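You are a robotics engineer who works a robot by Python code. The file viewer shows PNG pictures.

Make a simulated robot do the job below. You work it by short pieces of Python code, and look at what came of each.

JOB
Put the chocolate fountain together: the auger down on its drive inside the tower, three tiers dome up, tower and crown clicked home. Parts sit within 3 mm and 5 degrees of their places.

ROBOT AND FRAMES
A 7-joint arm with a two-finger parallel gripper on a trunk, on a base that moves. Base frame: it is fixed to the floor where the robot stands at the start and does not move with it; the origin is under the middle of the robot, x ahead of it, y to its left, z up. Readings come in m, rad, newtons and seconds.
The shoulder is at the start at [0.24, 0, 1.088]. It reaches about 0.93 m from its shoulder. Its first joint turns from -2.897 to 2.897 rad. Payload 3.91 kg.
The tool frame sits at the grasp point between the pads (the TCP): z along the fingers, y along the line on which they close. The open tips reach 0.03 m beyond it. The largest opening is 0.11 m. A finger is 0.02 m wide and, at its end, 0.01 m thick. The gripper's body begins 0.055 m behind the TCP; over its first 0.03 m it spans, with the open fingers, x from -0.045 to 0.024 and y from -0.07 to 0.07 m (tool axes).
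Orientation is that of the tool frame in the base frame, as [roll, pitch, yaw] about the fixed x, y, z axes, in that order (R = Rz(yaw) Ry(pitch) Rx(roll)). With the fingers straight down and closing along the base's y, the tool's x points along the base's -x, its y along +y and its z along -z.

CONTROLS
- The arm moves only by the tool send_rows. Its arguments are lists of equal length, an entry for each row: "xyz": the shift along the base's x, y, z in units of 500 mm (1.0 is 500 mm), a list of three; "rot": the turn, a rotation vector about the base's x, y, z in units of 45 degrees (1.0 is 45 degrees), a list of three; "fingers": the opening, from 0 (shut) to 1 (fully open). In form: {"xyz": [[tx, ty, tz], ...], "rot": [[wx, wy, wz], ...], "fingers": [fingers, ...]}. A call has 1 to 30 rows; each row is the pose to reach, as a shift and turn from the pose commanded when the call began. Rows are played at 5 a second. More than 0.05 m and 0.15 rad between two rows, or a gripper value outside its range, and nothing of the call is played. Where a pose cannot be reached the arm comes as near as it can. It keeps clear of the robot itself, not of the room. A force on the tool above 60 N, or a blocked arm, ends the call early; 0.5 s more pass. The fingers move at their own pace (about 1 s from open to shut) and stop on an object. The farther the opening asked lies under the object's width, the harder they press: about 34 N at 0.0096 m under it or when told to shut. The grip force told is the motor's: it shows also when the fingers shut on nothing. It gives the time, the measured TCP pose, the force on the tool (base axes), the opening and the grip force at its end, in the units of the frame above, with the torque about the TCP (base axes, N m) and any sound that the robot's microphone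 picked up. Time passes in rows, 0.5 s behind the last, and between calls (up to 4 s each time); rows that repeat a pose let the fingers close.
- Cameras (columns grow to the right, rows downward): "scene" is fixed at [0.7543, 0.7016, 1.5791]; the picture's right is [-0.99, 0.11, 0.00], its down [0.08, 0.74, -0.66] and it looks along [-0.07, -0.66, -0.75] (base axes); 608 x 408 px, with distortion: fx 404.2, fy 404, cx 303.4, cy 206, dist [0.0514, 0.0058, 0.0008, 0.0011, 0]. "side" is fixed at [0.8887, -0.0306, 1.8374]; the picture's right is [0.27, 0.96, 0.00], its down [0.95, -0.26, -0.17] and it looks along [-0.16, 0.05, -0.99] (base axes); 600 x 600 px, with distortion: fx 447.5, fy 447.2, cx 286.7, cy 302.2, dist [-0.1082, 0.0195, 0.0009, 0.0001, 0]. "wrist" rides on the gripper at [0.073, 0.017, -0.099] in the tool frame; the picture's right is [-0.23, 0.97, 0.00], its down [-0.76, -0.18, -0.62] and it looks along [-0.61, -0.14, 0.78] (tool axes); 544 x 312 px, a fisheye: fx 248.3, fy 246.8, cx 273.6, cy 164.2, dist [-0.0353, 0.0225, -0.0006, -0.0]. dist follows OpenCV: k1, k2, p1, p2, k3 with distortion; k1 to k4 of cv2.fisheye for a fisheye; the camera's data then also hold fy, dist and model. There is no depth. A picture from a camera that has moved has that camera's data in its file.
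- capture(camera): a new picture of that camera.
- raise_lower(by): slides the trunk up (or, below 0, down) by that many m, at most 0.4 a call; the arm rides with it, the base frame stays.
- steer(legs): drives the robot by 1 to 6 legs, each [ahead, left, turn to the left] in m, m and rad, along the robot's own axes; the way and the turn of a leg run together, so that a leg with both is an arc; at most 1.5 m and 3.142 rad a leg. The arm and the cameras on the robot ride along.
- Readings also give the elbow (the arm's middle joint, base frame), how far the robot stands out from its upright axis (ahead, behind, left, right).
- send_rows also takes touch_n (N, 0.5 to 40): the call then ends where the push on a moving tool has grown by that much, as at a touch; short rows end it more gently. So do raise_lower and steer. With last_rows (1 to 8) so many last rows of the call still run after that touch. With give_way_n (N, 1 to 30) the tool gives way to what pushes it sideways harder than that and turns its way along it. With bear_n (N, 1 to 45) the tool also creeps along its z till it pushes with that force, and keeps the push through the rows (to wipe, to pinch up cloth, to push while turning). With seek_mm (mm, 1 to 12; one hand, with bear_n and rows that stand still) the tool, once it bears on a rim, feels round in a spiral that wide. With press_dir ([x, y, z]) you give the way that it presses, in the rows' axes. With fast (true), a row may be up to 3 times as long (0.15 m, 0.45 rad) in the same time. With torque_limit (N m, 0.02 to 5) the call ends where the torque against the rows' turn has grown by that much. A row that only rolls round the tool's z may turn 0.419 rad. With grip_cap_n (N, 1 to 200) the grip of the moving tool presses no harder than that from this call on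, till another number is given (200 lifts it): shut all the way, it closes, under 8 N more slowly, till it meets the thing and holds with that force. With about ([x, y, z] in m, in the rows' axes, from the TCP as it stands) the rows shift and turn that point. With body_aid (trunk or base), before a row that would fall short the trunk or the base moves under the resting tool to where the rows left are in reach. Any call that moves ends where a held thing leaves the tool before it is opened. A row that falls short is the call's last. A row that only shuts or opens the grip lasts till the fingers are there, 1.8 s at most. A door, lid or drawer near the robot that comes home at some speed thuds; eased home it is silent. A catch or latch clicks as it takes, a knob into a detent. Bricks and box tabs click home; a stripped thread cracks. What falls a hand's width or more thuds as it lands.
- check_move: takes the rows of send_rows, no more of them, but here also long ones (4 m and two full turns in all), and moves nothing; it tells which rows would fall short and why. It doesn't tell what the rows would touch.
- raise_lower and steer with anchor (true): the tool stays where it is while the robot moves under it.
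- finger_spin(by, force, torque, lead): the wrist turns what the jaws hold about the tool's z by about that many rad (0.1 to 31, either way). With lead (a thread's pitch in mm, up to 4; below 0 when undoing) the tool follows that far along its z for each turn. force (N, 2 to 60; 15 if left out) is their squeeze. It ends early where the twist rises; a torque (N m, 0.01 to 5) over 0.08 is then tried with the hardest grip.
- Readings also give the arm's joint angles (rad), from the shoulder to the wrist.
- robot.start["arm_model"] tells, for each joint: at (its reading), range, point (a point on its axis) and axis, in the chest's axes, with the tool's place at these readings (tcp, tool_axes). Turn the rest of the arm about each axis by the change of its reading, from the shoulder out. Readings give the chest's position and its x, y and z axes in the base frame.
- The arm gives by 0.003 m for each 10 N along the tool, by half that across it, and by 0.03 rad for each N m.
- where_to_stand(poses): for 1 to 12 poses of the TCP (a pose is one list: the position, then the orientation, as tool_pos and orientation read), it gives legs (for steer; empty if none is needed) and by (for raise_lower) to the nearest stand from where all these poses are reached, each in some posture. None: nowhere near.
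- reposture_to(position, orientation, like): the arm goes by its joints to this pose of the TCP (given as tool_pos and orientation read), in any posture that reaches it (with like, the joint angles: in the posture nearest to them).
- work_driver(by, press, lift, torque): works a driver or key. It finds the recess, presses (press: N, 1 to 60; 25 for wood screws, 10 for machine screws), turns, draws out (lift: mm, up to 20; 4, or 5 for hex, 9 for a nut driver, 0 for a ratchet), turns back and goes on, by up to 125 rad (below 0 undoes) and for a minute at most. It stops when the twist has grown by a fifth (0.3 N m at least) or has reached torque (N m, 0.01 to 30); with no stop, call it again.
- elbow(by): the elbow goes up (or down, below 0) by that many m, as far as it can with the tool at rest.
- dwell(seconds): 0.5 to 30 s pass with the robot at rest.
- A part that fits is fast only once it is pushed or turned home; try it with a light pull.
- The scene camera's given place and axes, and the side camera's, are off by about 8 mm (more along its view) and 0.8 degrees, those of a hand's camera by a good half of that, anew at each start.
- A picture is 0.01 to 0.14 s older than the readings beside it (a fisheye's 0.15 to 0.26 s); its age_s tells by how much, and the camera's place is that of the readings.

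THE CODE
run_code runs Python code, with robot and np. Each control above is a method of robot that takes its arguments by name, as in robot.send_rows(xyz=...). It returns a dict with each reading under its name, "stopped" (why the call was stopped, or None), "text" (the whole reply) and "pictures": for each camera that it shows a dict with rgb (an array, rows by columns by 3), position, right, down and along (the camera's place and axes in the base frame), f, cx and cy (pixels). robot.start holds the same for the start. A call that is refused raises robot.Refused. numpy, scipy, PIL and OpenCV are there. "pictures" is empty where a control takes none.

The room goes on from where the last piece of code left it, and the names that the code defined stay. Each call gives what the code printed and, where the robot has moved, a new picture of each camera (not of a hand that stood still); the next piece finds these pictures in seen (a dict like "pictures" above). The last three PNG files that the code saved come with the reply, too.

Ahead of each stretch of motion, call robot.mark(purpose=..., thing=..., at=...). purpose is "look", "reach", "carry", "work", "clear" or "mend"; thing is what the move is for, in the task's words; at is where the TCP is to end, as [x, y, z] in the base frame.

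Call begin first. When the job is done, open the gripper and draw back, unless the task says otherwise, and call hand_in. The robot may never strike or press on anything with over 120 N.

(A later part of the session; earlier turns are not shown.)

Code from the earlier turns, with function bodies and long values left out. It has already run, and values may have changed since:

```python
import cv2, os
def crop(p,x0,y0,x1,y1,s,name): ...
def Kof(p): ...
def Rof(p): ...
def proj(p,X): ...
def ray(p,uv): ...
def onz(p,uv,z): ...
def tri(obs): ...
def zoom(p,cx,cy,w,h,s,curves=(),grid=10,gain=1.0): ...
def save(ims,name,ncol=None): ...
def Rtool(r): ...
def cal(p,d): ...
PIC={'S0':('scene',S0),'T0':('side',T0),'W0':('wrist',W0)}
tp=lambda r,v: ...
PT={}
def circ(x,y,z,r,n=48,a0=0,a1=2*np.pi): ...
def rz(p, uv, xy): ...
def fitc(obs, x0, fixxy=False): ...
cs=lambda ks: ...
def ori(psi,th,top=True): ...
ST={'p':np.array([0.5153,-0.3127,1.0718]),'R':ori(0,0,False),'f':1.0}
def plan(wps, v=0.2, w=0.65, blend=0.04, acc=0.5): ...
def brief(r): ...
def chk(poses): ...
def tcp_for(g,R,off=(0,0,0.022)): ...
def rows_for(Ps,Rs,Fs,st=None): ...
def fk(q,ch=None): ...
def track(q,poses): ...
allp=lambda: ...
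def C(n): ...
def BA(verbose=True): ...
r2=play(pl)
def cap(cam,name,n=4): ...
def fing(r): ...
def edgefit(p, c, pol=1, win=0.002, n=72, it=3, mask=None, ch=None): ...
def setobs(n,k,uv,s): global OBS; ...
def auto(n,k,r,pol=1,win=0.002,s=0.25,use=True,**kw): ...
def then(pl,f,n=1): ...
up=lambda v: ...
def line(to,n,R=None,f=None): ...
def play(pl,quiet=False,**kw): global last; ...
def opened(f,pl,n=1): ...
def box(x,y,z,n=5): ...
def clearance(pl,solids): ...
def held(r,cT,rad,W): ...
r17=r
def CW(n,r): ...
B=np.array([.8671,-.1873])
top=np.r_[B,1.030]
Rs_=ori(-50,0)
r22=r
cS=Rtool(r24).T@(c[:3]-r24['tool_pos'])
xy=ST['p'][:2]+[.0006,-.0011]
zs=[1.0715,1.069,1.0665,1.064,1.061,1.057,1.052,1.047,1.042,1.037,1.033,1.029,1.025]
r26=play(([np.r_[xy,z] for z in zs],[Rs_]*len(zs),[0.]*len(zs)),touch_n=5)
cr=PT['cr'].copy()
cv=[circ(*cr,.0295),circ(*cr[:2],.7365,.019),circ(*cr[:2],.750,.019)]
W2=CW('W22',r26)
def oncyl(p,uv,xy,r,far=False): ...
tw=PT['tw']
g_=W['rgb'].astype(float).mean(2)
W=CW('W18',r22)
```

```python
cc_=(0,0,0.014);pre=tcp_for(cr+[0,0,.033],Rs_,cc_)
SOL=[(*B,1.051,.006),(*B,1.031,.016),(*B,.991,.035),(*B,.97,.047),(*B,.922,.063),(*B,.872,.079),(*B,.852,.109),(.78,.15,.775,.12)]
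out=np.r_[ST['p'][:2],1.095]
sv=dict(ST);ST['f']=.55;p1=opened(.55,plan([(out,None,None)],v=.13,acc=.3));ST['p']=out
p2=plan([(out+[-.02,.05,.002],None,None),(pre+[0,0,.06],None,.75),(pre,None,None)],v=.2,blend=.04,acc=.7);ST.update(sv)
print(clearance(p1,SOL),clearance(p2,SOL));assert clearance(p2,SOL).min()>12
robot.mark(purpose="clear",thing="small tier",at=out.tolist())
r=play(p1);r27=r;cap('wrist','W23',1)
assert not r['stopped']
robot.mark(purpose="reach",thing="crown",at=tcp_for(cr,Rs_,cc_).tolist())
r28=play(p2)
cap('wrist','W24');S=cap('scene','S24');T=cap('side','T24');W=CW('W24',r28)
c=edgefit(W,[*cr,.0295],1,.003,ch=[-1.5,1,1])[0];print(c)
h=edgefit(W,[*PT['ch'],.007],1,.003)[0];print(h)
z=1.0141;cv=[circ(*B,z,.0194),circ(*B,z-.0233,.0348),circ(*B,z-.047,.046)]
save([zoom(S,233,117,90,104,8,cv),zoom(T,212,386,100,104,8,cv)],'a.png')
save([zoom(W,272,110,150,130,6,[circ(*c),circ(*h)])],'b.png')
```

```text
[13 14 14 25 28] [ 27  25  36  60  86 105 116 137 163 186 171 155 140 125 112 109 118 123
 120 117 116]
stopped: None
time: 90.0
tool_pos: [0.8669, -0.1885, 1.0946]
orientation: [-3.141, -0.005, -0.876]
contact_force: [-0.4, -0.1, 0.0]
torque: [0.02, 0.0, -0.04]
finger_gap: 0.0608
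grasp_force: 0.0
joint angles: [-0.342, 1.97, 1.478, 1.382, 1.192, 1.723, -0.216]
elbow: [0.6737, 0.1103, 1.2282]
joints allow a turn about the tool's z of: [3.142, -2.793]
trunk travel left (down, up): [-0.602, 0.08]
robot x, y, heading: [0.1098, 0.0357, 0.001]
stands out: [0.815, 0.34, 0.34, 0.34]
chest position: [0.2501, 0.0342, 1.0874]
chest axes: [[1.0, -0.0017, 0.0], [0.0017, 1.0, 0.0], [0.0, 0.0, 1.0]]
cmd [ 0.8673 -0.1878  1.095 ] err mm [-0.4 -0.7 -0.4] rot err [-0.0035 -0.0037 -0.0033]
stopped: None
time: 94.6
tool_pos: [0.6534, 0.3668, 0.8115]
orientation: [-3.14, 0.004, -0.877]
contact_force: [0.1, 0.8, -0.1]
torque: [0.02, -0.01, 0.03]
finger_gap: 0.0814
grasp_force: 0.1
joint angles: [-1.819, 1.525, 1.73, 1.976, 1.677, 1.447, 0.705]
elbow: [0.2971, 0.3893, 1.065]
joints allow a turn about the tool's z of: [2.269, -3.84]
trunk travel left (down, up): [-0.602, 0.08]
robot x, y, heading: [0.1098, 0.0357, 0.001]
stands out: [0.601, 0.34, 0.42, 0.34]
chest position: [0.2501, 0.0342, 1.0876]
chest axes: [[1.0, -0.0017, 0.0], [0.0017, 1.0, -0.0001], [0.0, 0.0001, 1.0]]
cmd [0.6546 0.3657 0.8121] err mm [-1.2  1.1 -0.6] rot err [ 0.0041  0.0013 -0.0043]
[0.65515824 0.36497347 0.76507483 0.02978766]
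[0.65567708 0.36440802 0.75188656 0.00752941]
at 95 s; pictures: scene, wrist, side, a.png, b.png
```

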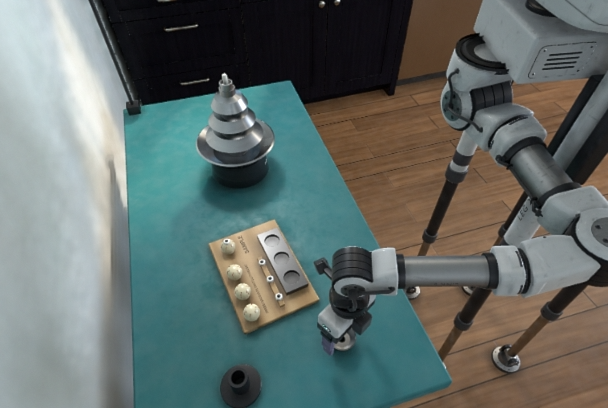

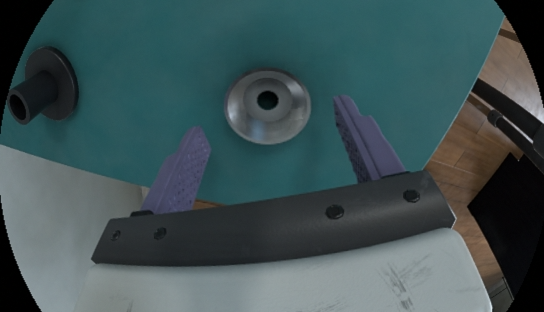

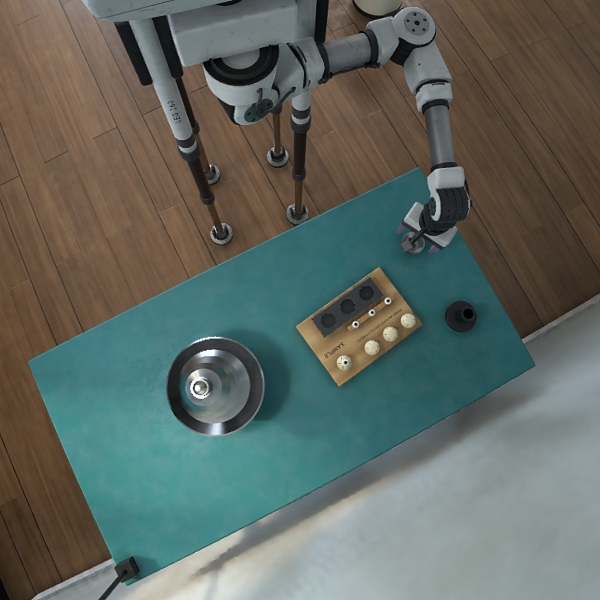

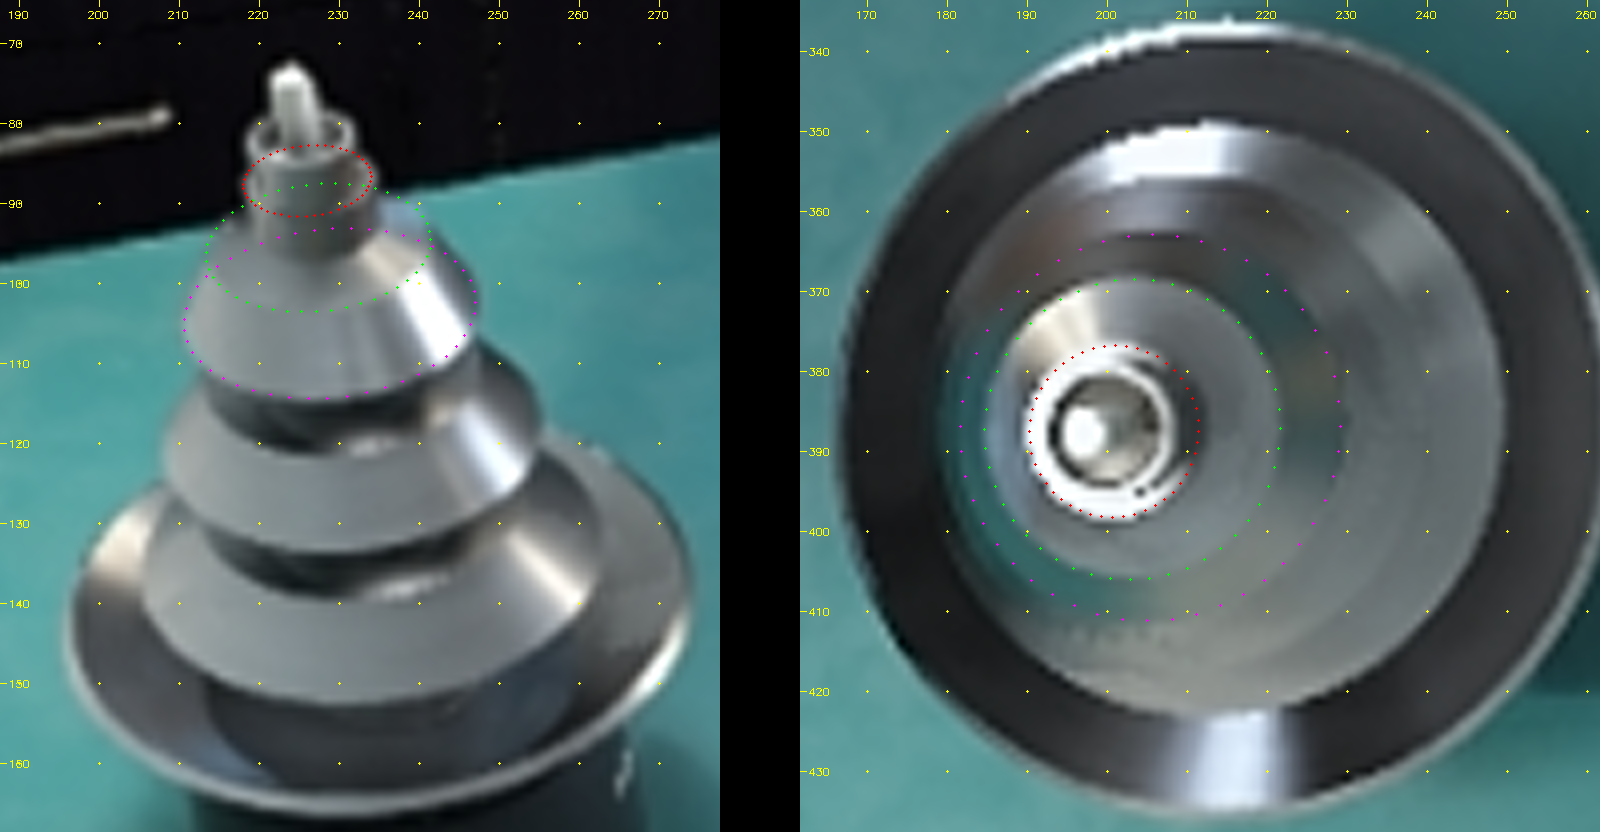

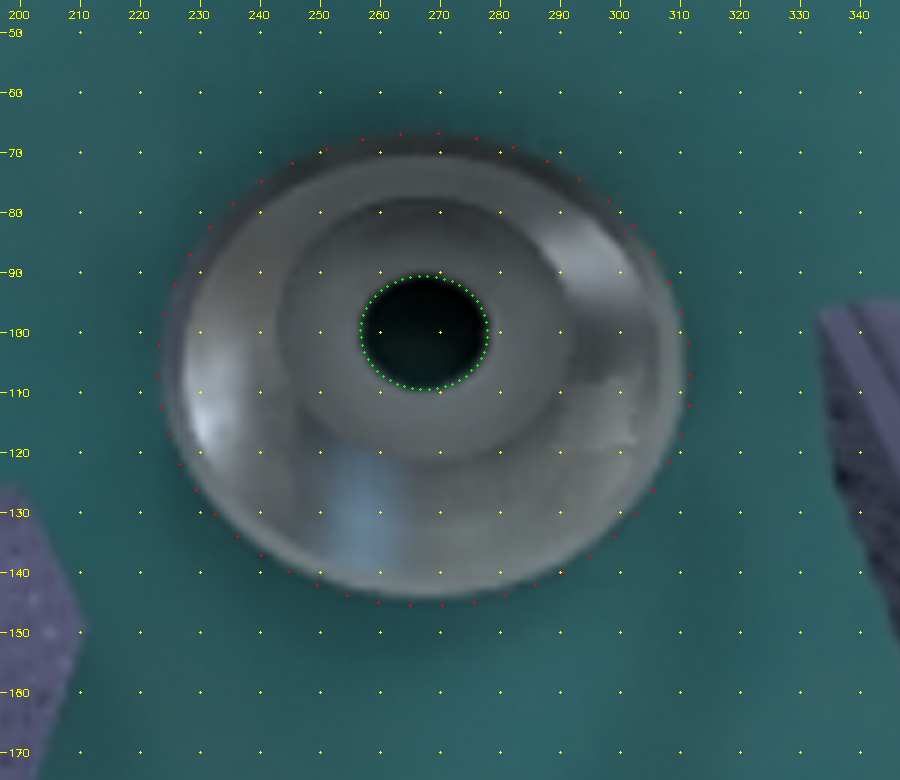

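```python
cr=np.array([.6550,.3650,.7651])
g=tcp_for(cr,Rs_,cc_)+[.0008,-.0005,.0005]
r=play(line(g,7,f=0.68),touch_n=4)
assert not r['stopped']
r29=play(([ST['p']],[ST['R']],[0.0]))
cap('wrist','W25');W=CW('W25',r29)
h=edgefit(W,[*cr[:2],.7510,.0075],1,.003)[0];cH=Rtool(r29).T@(h[:3]-r29['tool_pos']);print(h,cH)
c=edgefit(W,[*cr,.029],1,.003,ch=[-1.5,1,1])[0];print(c,Rtool(r29).T@(c[:3]-r29['tool_pos']))
save([zoom(W,272,125,150,130,6,[circ(*c),circ(*h)])],'b.png')
```

```text
stopped: None
time: 96.4
tool_pos: [0.6557, 0.3645, 0.7792]
orientation: [-3.14, 0.006, -0.876]
contact_force: [0.7, -0.1, -0.6]
torque: [0.04, 0.0, 0.02]
finger_gap: 0.0744
grasp_force: 0.1
joint angles: [-1.808, 1.473, 1.778, 1.955, 1.744, 1.419, 0.705]
elbow: [0.3005, 0.3898, 1.0483]
joints allow a turn about the tool's z of: [2.269, -3.84]
trunk travel left (down, up): [-0.602, 0.08]
robot x, y, heading: [0.1098, 0.0357, 0.001]
stands out: [0.603, 0.34, 0.42, 0.34]
chest position: [0.2513, 0.0334, 1.0884]
chest axes: [[1.0, -0.0017, 0.0], [0.0017, 1.0, 0.0], [0.0, 0.0, 1.0]]
cmd [0.6558 0.3645 0.7796] err mm [-0.1  0.  -0.4] rot err [ 0.0056  0.0026 -0.0033]
stopped: None
time: 97.8
tool_pos: [0.6555, 0.3646, 0.7789]
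orientation: [-3.14, 0.004, -0.876]
contact_force: [-0.4, -0.9, -0.5]
mean force: [0.09, 0.11, 0.09]
torque: [0.03, -0.01, 0.01]
finger_gap: 0.0548
grasp_force: 34.0
joint angles: [-1.81, 1.473, 1.78, 1.955, 1.744, 1.419, 0.705]
elbow: [0.2981, 0.3883, 1.0457]
joints allow a turn about the tool's z of: [2.269, -3.84]
trunk travel left (down, up): [-0.602, 0.08]
robot x, y, heading: [0.1098, 0.0357, 0.001]
stands out: [0.603, 0.34, 0.42, 0.34]
chest position: [0.2513, 0.0334, 1.0884]
chest axes: [[1.0, -0.0017, 0.0], [0.0017, 1.0, 0.0], [0.0, 0.0, 1.0]]
cmd [0.6558 0.3645 0.7796] err mm [-0.3  0.1 -0.7] rot err [ 0.0041  0.0013 -0.0033]
[0.65576017 0.36537683 0.751      0.00779449] [-0.00031858 -0.00065277  0.02790257]
[0.65530828 0.36540249 0.7651     0.03039201] [-0.000684   -0.00034452  0.01380341]
at 98 s; pictures: scene, wrist, side, b.png
```

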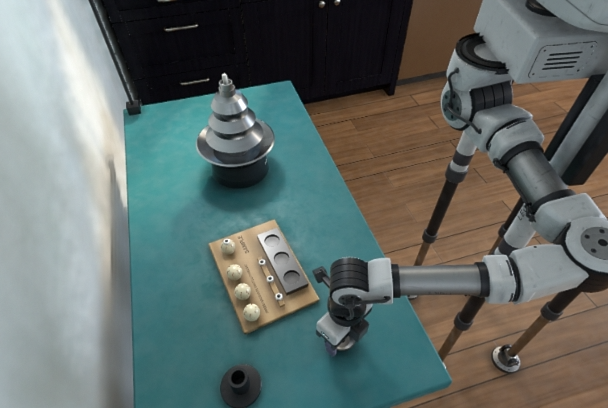

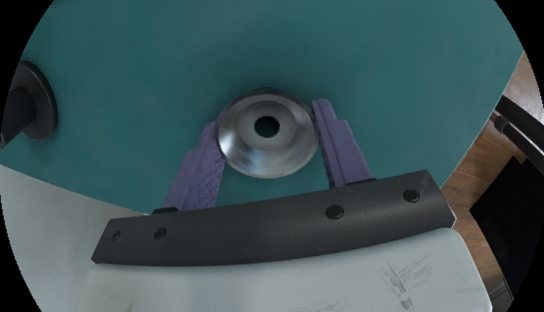

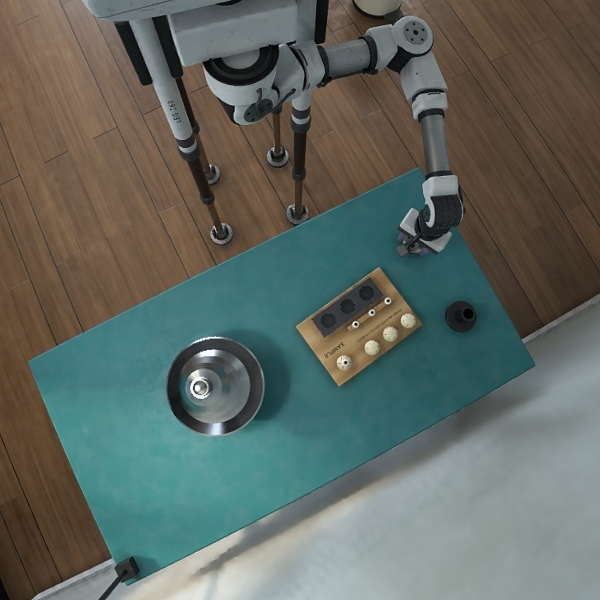

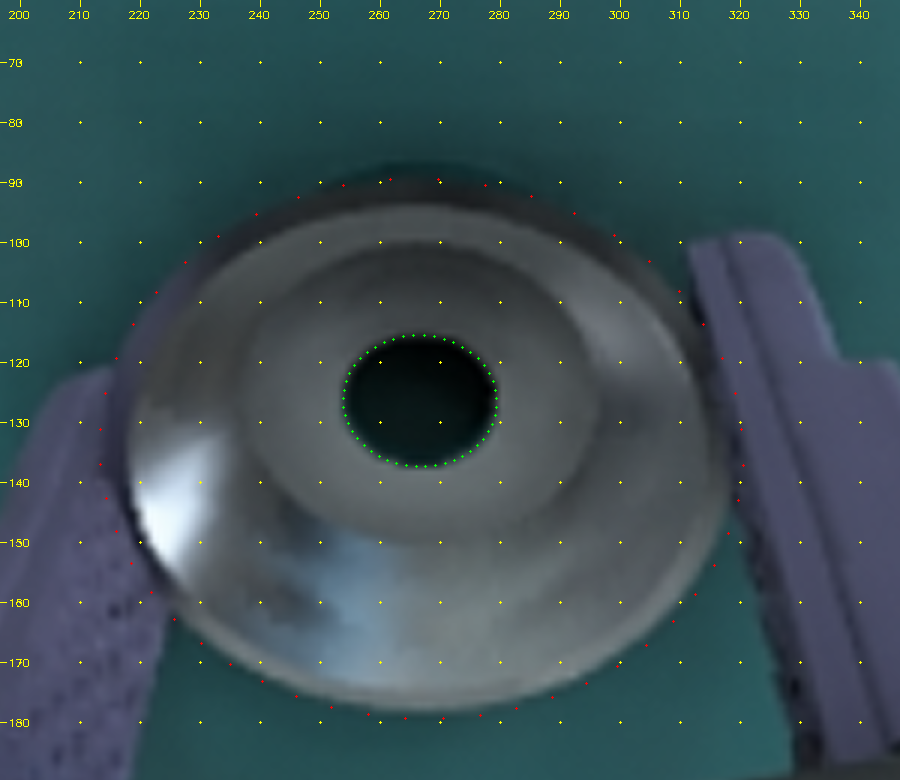

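```python
B=np.array([.8669,-.1880]);top=np.r_[B,1.030];cH=np.array([-.0004,-.0005,.0279])
robot.mark(purpose="carry",thing="crown",at=tcp_for([*B,1.033],Rs_,cH).tolist())
pl=plan([(ST['p']+[0,0,.07],None,None),(tcp_for([.835,-.105,1.095],Rs_,cH),None,None),(tcp_for([*B,1.095],Rs_,cH),None,None),(tcp_for([*B,1.0565],Rs_,cH),None,None)],v=.19,blend=.025,acc=1.0)
print(np.array([p+R@cH for p,R in zip(pl[0],pl[1])]).round(3)[-9:])
r30=play(pl)
cap('wrist','W26');S=cap('scene','S26');W=CW('W26',r30);c=held(r30,cH,.0078,W)
save([zoom(W,267,125,110,100,8,[circ(*c),circ(*B,1.0495,.0042)]),zoom(S,224,74,50,50,16,gain=1.3)],'a.png')
```

```text
[[ 0.812 -0.045  1.06 ]
 [ 0.824 -0.075  1.078]
 [ 0.836 -0.107  1.092]
 [ 0.849 -0.14   1.095]
 [ 0.86  -0.17   1.094]
 [ 0.865 -0.184  1.085]
 [ 0.867 -0.188  1.071]
 [ 0.867 -0.188  1.06 ]
 [ 0.867 -0.188  1.056]]
stopped: None
time: 103.3
tool_pos: [0.8662, -0.1906, 1.0847]
orientation: [-3.14, 0.006, -0.877]
contact_force: [-0.2, -0.3, -0.4]
torque: [-0.02, -0.01, -0.02]
finger_gap: 0.0548
grasp_force: 34.0
joint angles: [-0.337, 1.97, 1.506, 1.391, 1.185, 1.705, -0.218]
elbow: [0.6725, 0.1123, 1.2302]
joints allow a turn about the tool's z of: [3.142, -2.793]
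trunk travel left (down, up): [-0.602, 0.08]
robot x, y, heading: [0.1098, 0.0357, 0.001]
stands out: [0.815, 0.34, 0.34, 0.34]
chest position: [0.2513, 0.0343, 1.087]
chest axes: [[1.0, -0.0017, -0.0001], [0.0017, 1.0, 0.0], [0.0001, 0.0, 1.0]]
cmd [ 0.8668 -0.1886  1.0844] err mm [-0.6 -2.   0.3] rot err [ 0.0056  0.0026 -0.0043]
held [ 0.867  -0.191   1.0568  0.0073] [266.5 124.7] (47, 3.696532813165653e-05) in tool [ 0.001  -0.0003  0.0279]
at 103 s; pictures: scene, wrist, side, a.png
```

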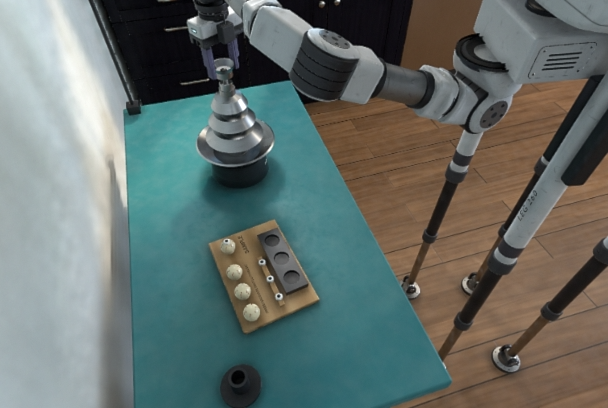

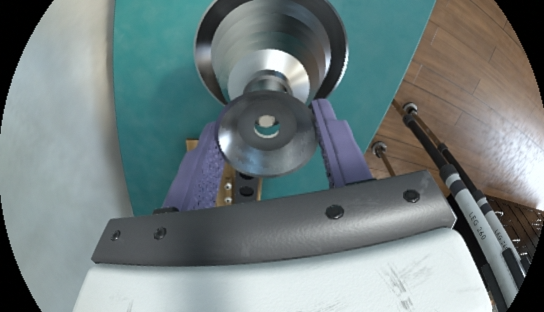

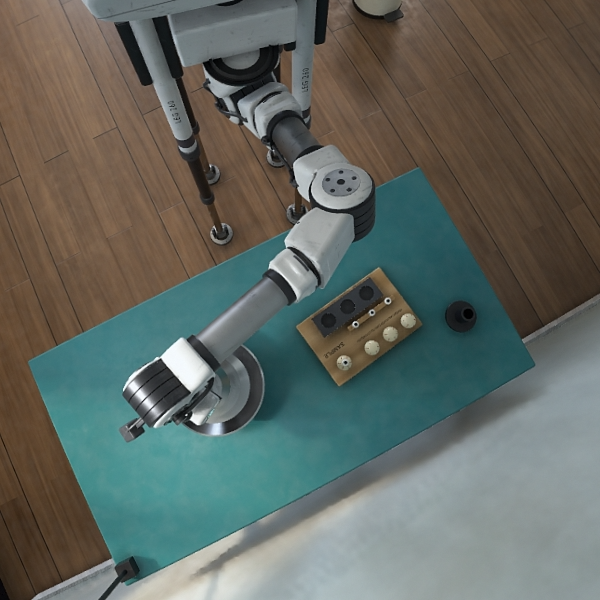

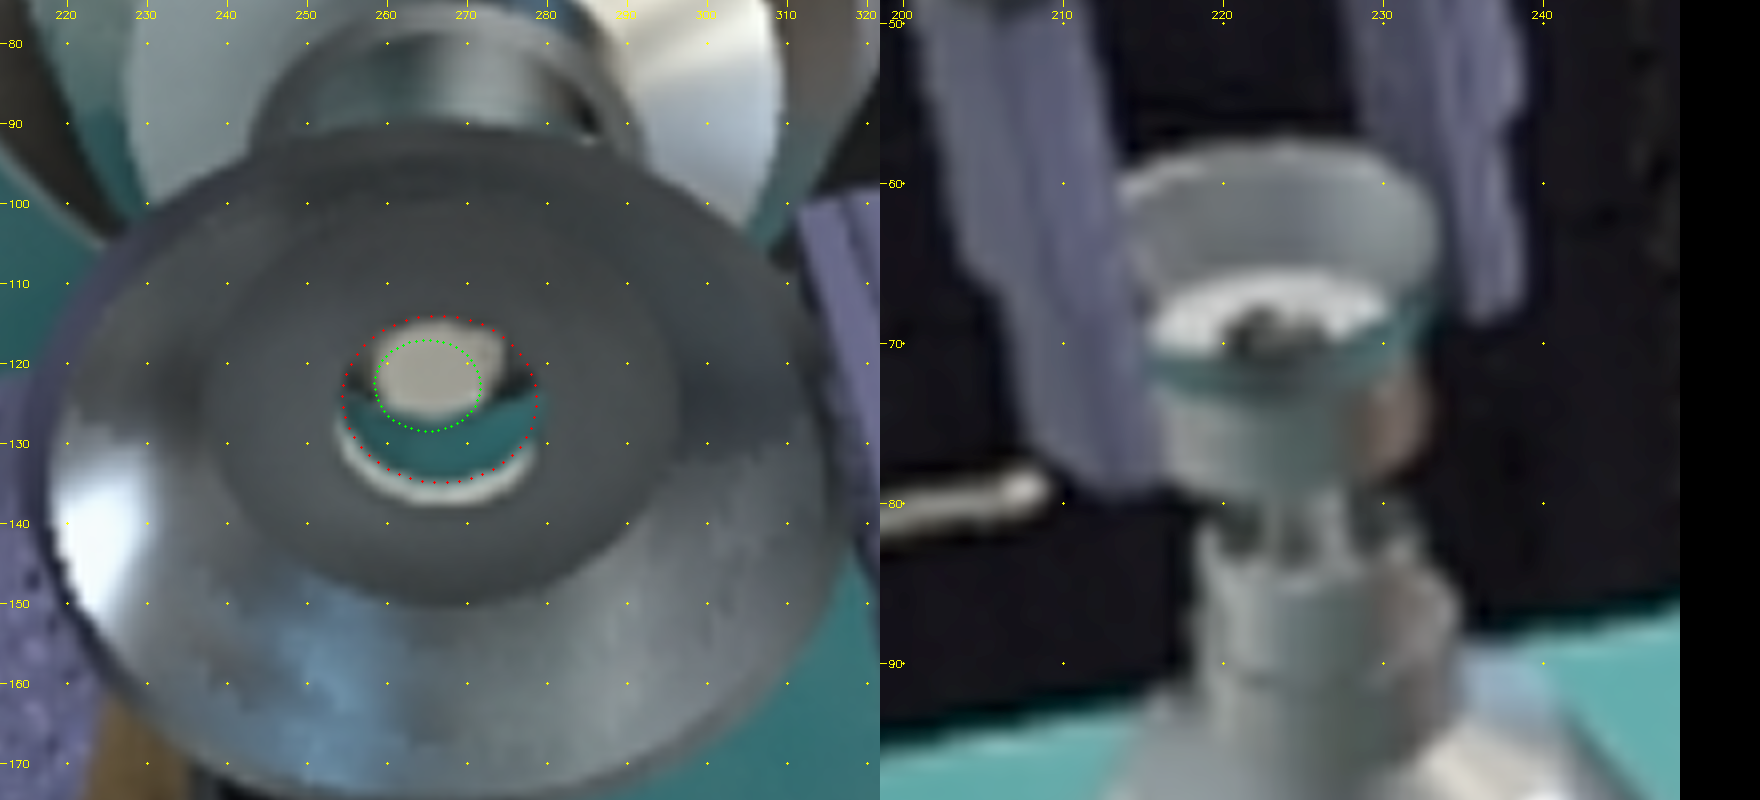

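```python
xy=ST['p'][:2]+[.0006,.0007]
zs=[1.083,1.0805,1.078,1.0755,1.073,1.070,1.067,1.064,1.061,1.059,1.057]
r31=play(([np.r_[xy,z] for z in zs],[Rs_]*len(zs),[0.]*len(zs)),touch_n=6)
print('hole',tp(r31,cH))
cap('wrist','W27');S=cap('scene','S27');W=CW('W27',r31)
save([zoom(W,267,125,110,100,8,[circ(*tp(r31,cH),.0078)]),zoom(S,224,78,50,50,16,gain=1.3)],'a.png')
```

```text
stopped: None
time: 105.8
tool_pos: [0.8661, -0.1875, 1.058]
orientation: [-3.139, 0.004, -0.876]
contact_force: [-0.5, 1.1, 3.2]
torque: [-0.01, -0.05, 0.03]
finger_gap: 0.0548
grasp_force: 33.8
joint angles: [-0.353, 1.939, 1.529, 1.433, 1.21, 1.663, -0.232]
elbow: [0.6796, 0.1162, 1.219]
joints allow a turn about the tool's z of: [3.142, -2.793]
trunk travel left (down, up): [-0.602, 0.08]
robot x, y, heading: [0.1098, 0.0357, 0.001]
stands out: [0.815, 0.34, 0.34, 0.34]
chest position: [0.251, 0.0344, 1.0871]
chest axes: [[1.0, -0.0017, 0.0003], [0.0017, 1.0, -0.0001], [-0.0003, 0.0001, 1.0]]
heard: snap
cmd [ 0.8674 -0.1879  1.057 ] err mm [-1.3  0.4  1. ] rot err [ 0.0047  0.0006 -0.0033]
hole [ 0.86621212 -0.18674058  1.03010321]
at 106 s; pictures: scene, wrist, side, a.png
```

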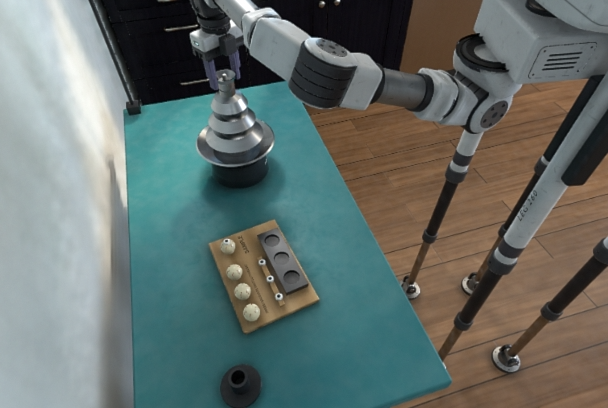

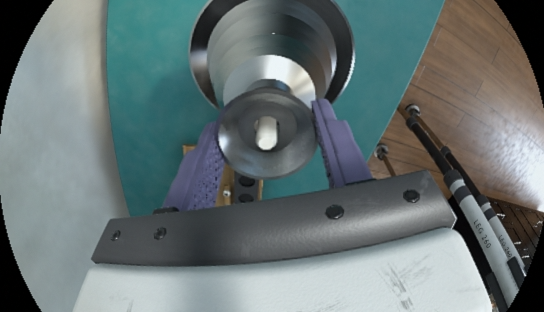

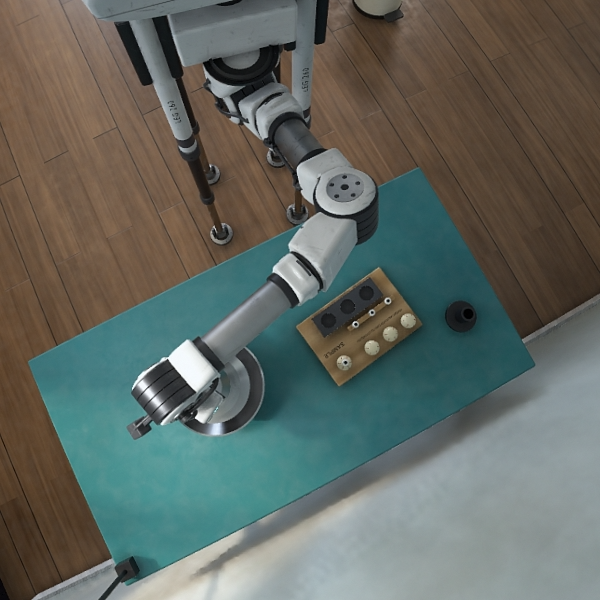

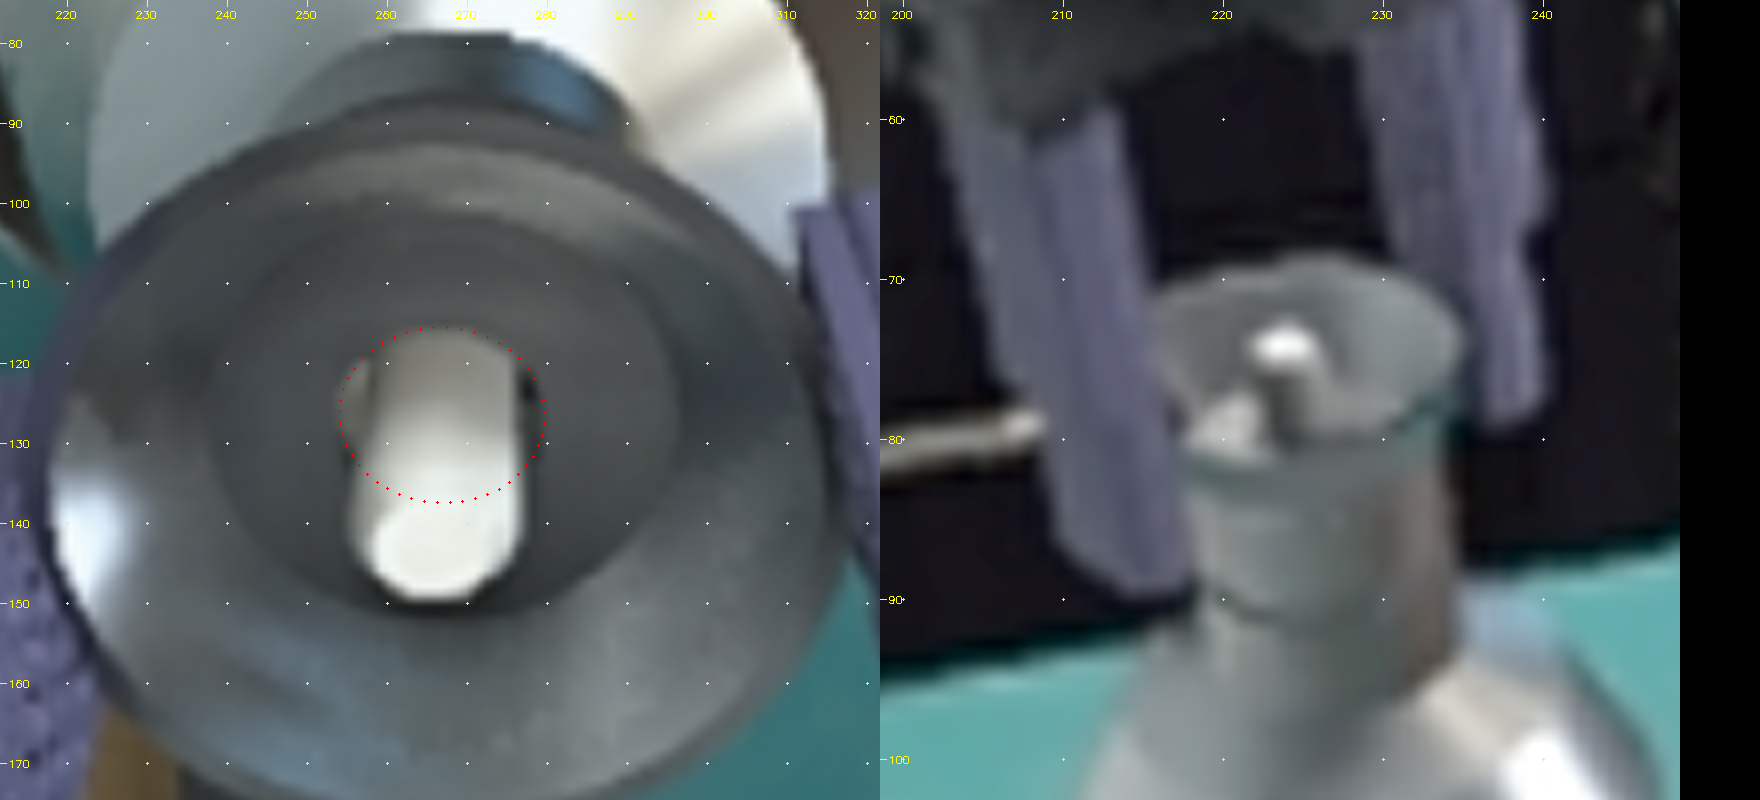

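```python
robot.mark(purpose="work",thing="crown (light pull to check the click)",at=[.867,-.1878,1.0592])
r32=play(then(line([.8671,-.1878,1.0592],2),0.0,3))
```

```text
stopped: None
time: 106.9
tool_pos: [0.866, -0.188, 1.0576]
orientation: [-3.14, 0.002, -0.876]
contact_force: [0.8, 1.0, -2.9]
mean force: [0.21, -0.17, -2.58]
torque: [0.01, -0.07, 0.0]
finger_gap: 0.0549
grasp_force: 33.6
joint angles: [-0.354, 1.939, 1.527, 1.436, 1.21, 1.66, -0.234]
elbow: [0.6778, 0.1175, 1.22]
joints allow a turn about the tool's z of: [3.142, -2.793]
trunk travel left (down, up): [-0.602, 0.08]
robot x, y, heading: [0.1098, 0.0357, 0.001]
stands out: [0.815, 0.34, 0.34, 0.34]
chest position: [0.2514, 0.0343, 1.0869]
chest axes: [[1.0, -0.0017, -0.0002], [0.0017, 1.0, 0.0], [0.0002, 0.0, 1.0]]
heard: pop
cmd [ 0.8671 -0.1878  1.0592] err mm [-1.1 -0.2 -1.6] rot err [ 0.0026  0.0001 -0.0033]
at 107 s; pictures: scene, wrist, side
```

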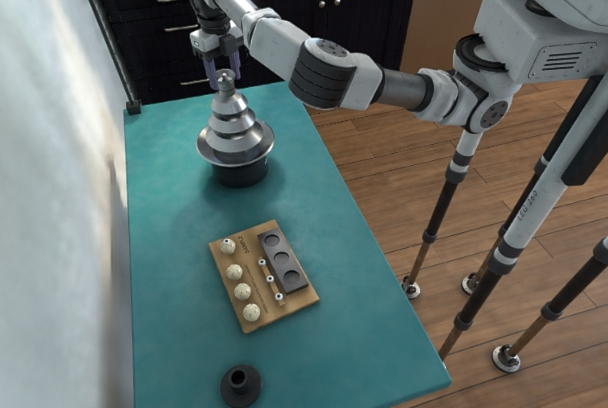

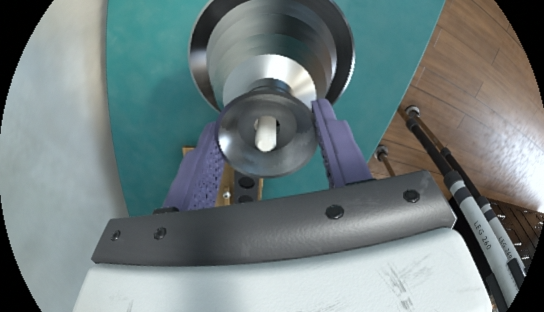

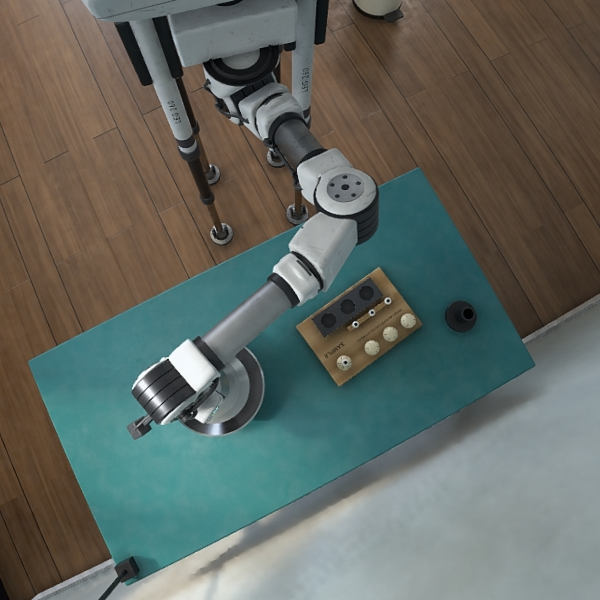

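```python
cap('wrist','W28');S=cap('scene','S28');W=CW('W28',r32)
print(PIC['W27'][1]['position'],PIC['W28'][1]['position'])
save([zoom(C('W27'),268,95,130,170,6),zoom(W,268,95,130,170,6)],'a.png')
save([zoom(C('S27'),230,110,70,100,9,gain=1.2),zoom(S,230,110,70,100,9,gain=1.2)],'b.png')
def shift(a,b,box):
    x0,y0,x1,y1=box;A=PIC[a][1]['rgb'].astype(np.float32).mean(2);Bm=PIC[b][1]['rgb'].astype(np.float32).mean(2)
    M=np.array([[1,0,x0],[0,1,y0]],np.float32)
    cc,M=cv2.findTransformECC(A[y0:y1,x0:x1].copy(),Bm,M,cv2.MOTION_TRANSLATION,(3,100,1e-6),None,1);return round(cc,3),(M[:,2]-[x0,y0]).round(2)
print('tiers',shift('S27','S28',(208,98,258,154)),shift('S24','S28',(208,98,258,154)),'base',shift('S0','S28',(195,158,275,190)),'crown',shift('S27','S28',(218,72,234,88)))
```

```text
[ 0.9005 -0.2547  1.1567] [ 0.901  -0.254   1.1569]
tiers (0.993, array([-0.19, -0.51])) (0.989, array([-0.23, -0.49])) base (0.781, array([-0.15,  0.44])) crown (0.865, array([-0.09, -0.21]))
at 107 s; pictures: a.png, b.png
```

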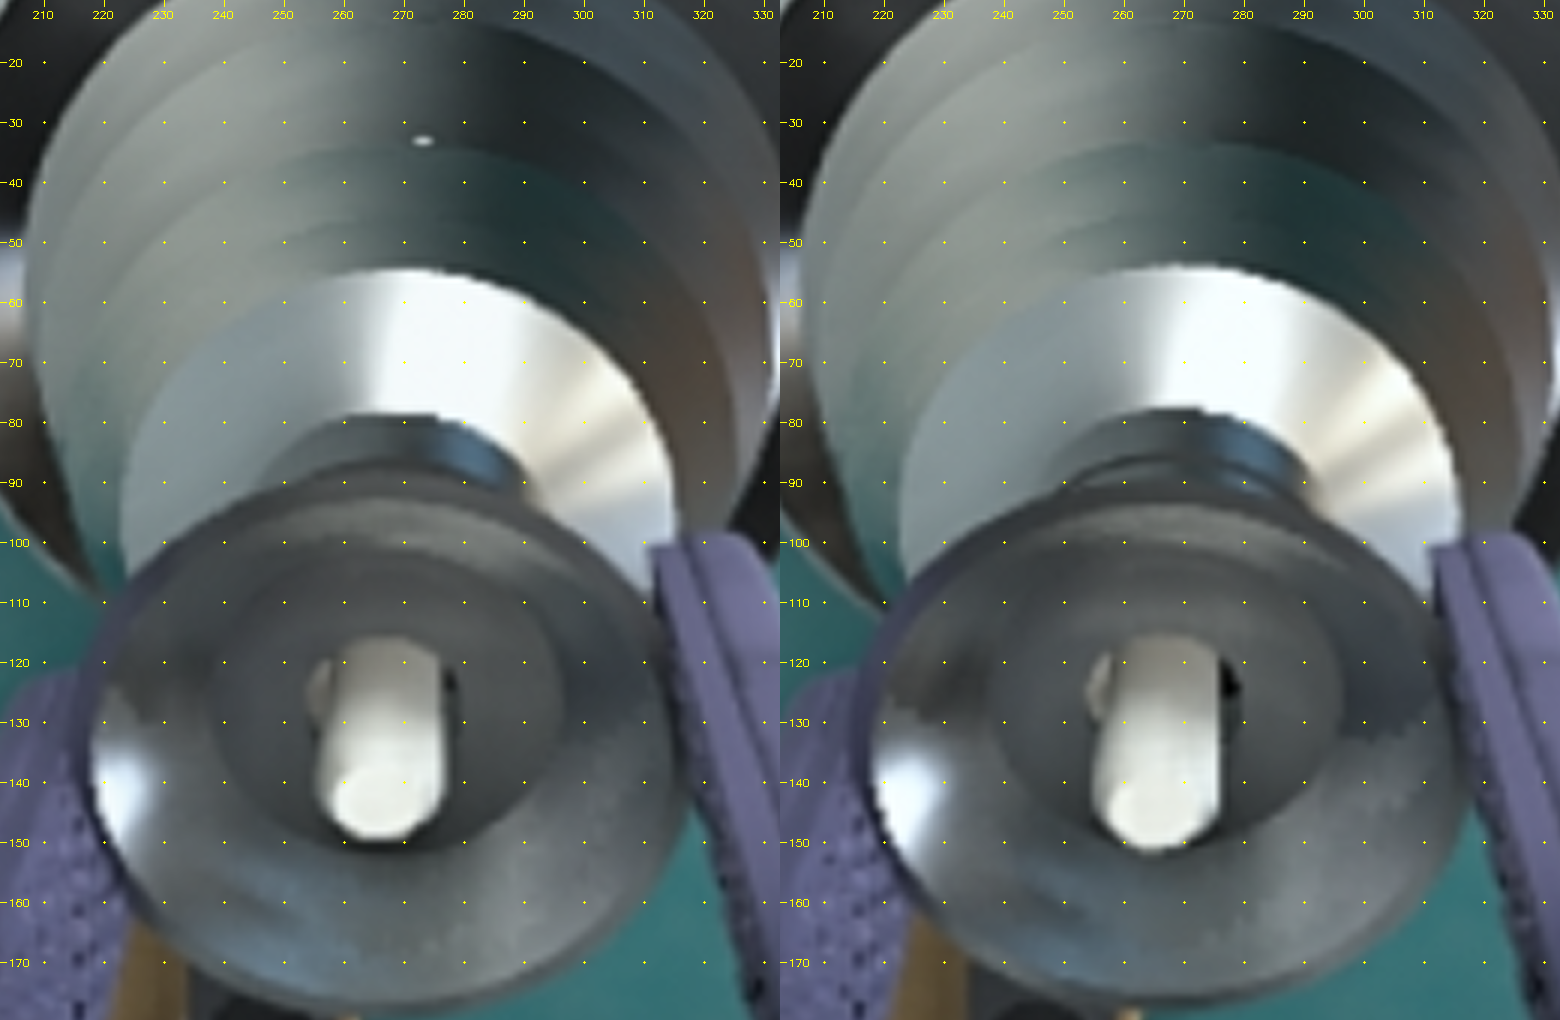

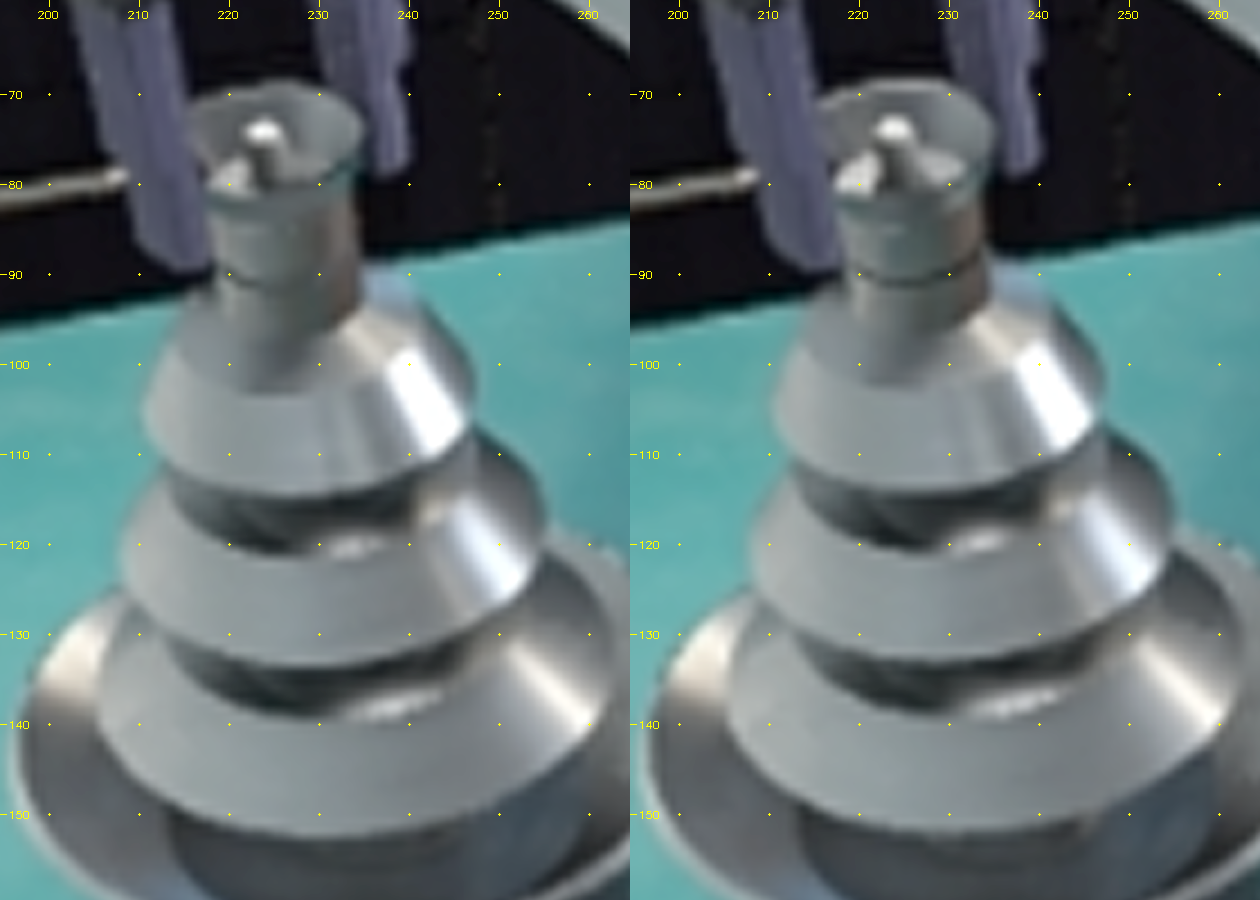

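```python
cap('side','T28')
print('board',shift('S27','S28',(210,225,320,330)),'table corner',shift('S27','S28',(115,95,160,130)))
for nm,bx in dict(bowlfront=(205,158,260,172),bowlleft=(190,130,202,155),L=(212,146,250,156),M=(212,128,250,136),Sm=(212,108,246,117),Sside=(238,92,252,110),neck=(214,86,240,100),crownrim=(218,65,236,72),knob=(220,71,229,79),finger=(200,55,215,92)).items():
    try: print(nm,shift('S27','S28',bx),shift('S24','S27',bx) if nm in('bowlfront','bowlleft','L','M','Sm','Sside') else '')
    except Exception as e: print(nm,'fail')
for n,r in(('W23',r27),('W26',r30),('W27',r31),('W28',r32)):
    W=CW(n,r);print(n)
    for nm,c0,pol,mk,ch in(('bowl',[*B,.850,.107],0,lambda uv:3<uv[1]<85,[-1.5,1,1]),('L',[*B,.869,.0776],0,lambda uv:3<uv[1]<85,None),('Smid',[*B,.991,.0348],0,lambda uv:uv[1]<100,None)):
        e=edgefit(W,c0,pol,.003,n=180,mask=mk,ch=ch);print('  ',nm,e[0].round(4),e[1].round(2),e[2])
save([zoom(C('T24'),225,395,90,90,8),zoom(C('T28'),225,395,90,90,8)],'a.png')
d=lambda n:PIC[n][1]['rgb'].astype(float).mean(2)/PIC[n][1]['rgb'][200:,130:400].mean()
p=dict(C('S28'));p['rgb']=np.clip(128+300*(d('S28')-d('S27')),0,255).astype(np.uint8)[...,None].repeat(3,2)
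save([zoom(p,235,125,100,140,7)],'b.png')
```

```text
board (1.0, array([ 0., -0.])) table corner (1.0, array([-0.,  0.]))
bowlfront (0.997, array([ 0.01, -0.12])) (0.995, array([ 0.04, -0.  ]))
bowlleft (0.999, array([ 0.01, -0.05])) (1.0, array([-0.01,  0.01]))
L (0.993, array([-0.24, -0.43])) (0.998, array([0.01, 0.01]))
M (0.989, array([-0.01, -0.53])) (0.998, array([-0.05, -0.01]))
Sm (0.995, array([-0.19, -0.56])) (0.999, array([0.02, 0.03]))
Sside (0.995, array([-0.22, -0.54])) (0.999, array([0.01, 0.06]))
neck (0.98, array([-0.27, -0.31])) 
crownrim (0.977, array([-0.22, -0.66])) 
knob (0.94, array([-0.02, -0.38])) 
finger (0.996, array([ 0.1 , -0.04])) 
W23
   bowl [ 0.8656 -0.1876  0.85    0.1073] [272.61  52.6 ] 47
   L [ 0.8671 -0.1881  0.869   0.0789] [271.56  54.72] 99
   Smid [ 0.8669 -0.1887  0.991   0.0348] [270.04  84.21] 107
W26
   bowl [ 0.8656 -0.1882  0.85    0.1068] [271.27  53.06] 47
   L [ 0.8672 -0.1885  0.869   0.0786] [270.07  55.54] 95
   Smid [ 0.8671 -0.1895  0.991   0.0346] [268.   87.8] 100
W27
   bowl [ 0.8652 -0.1869  0.85    0.1071] [272.09  56.77] 45
   L [ 0.8668 -0.1872  0.869   0.0787] [270.79  59.62] 86
   Smid [ 0.8667 -0.1882  0.991   0.0346] [268.65  98.9 ] 83
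W28
   bowl [ 0.8646 -0.186   0.85    0.1076] [271.88  58.27] 45
   L [ 0.8664 -0.187   0.869   0.0791] [270.62  60.68] 86
   Smid [ 0.8666 -0.1892  0.991   0.0348] [268.84  98.71] 84
at 107 s; pictures: a.png, b.png
```

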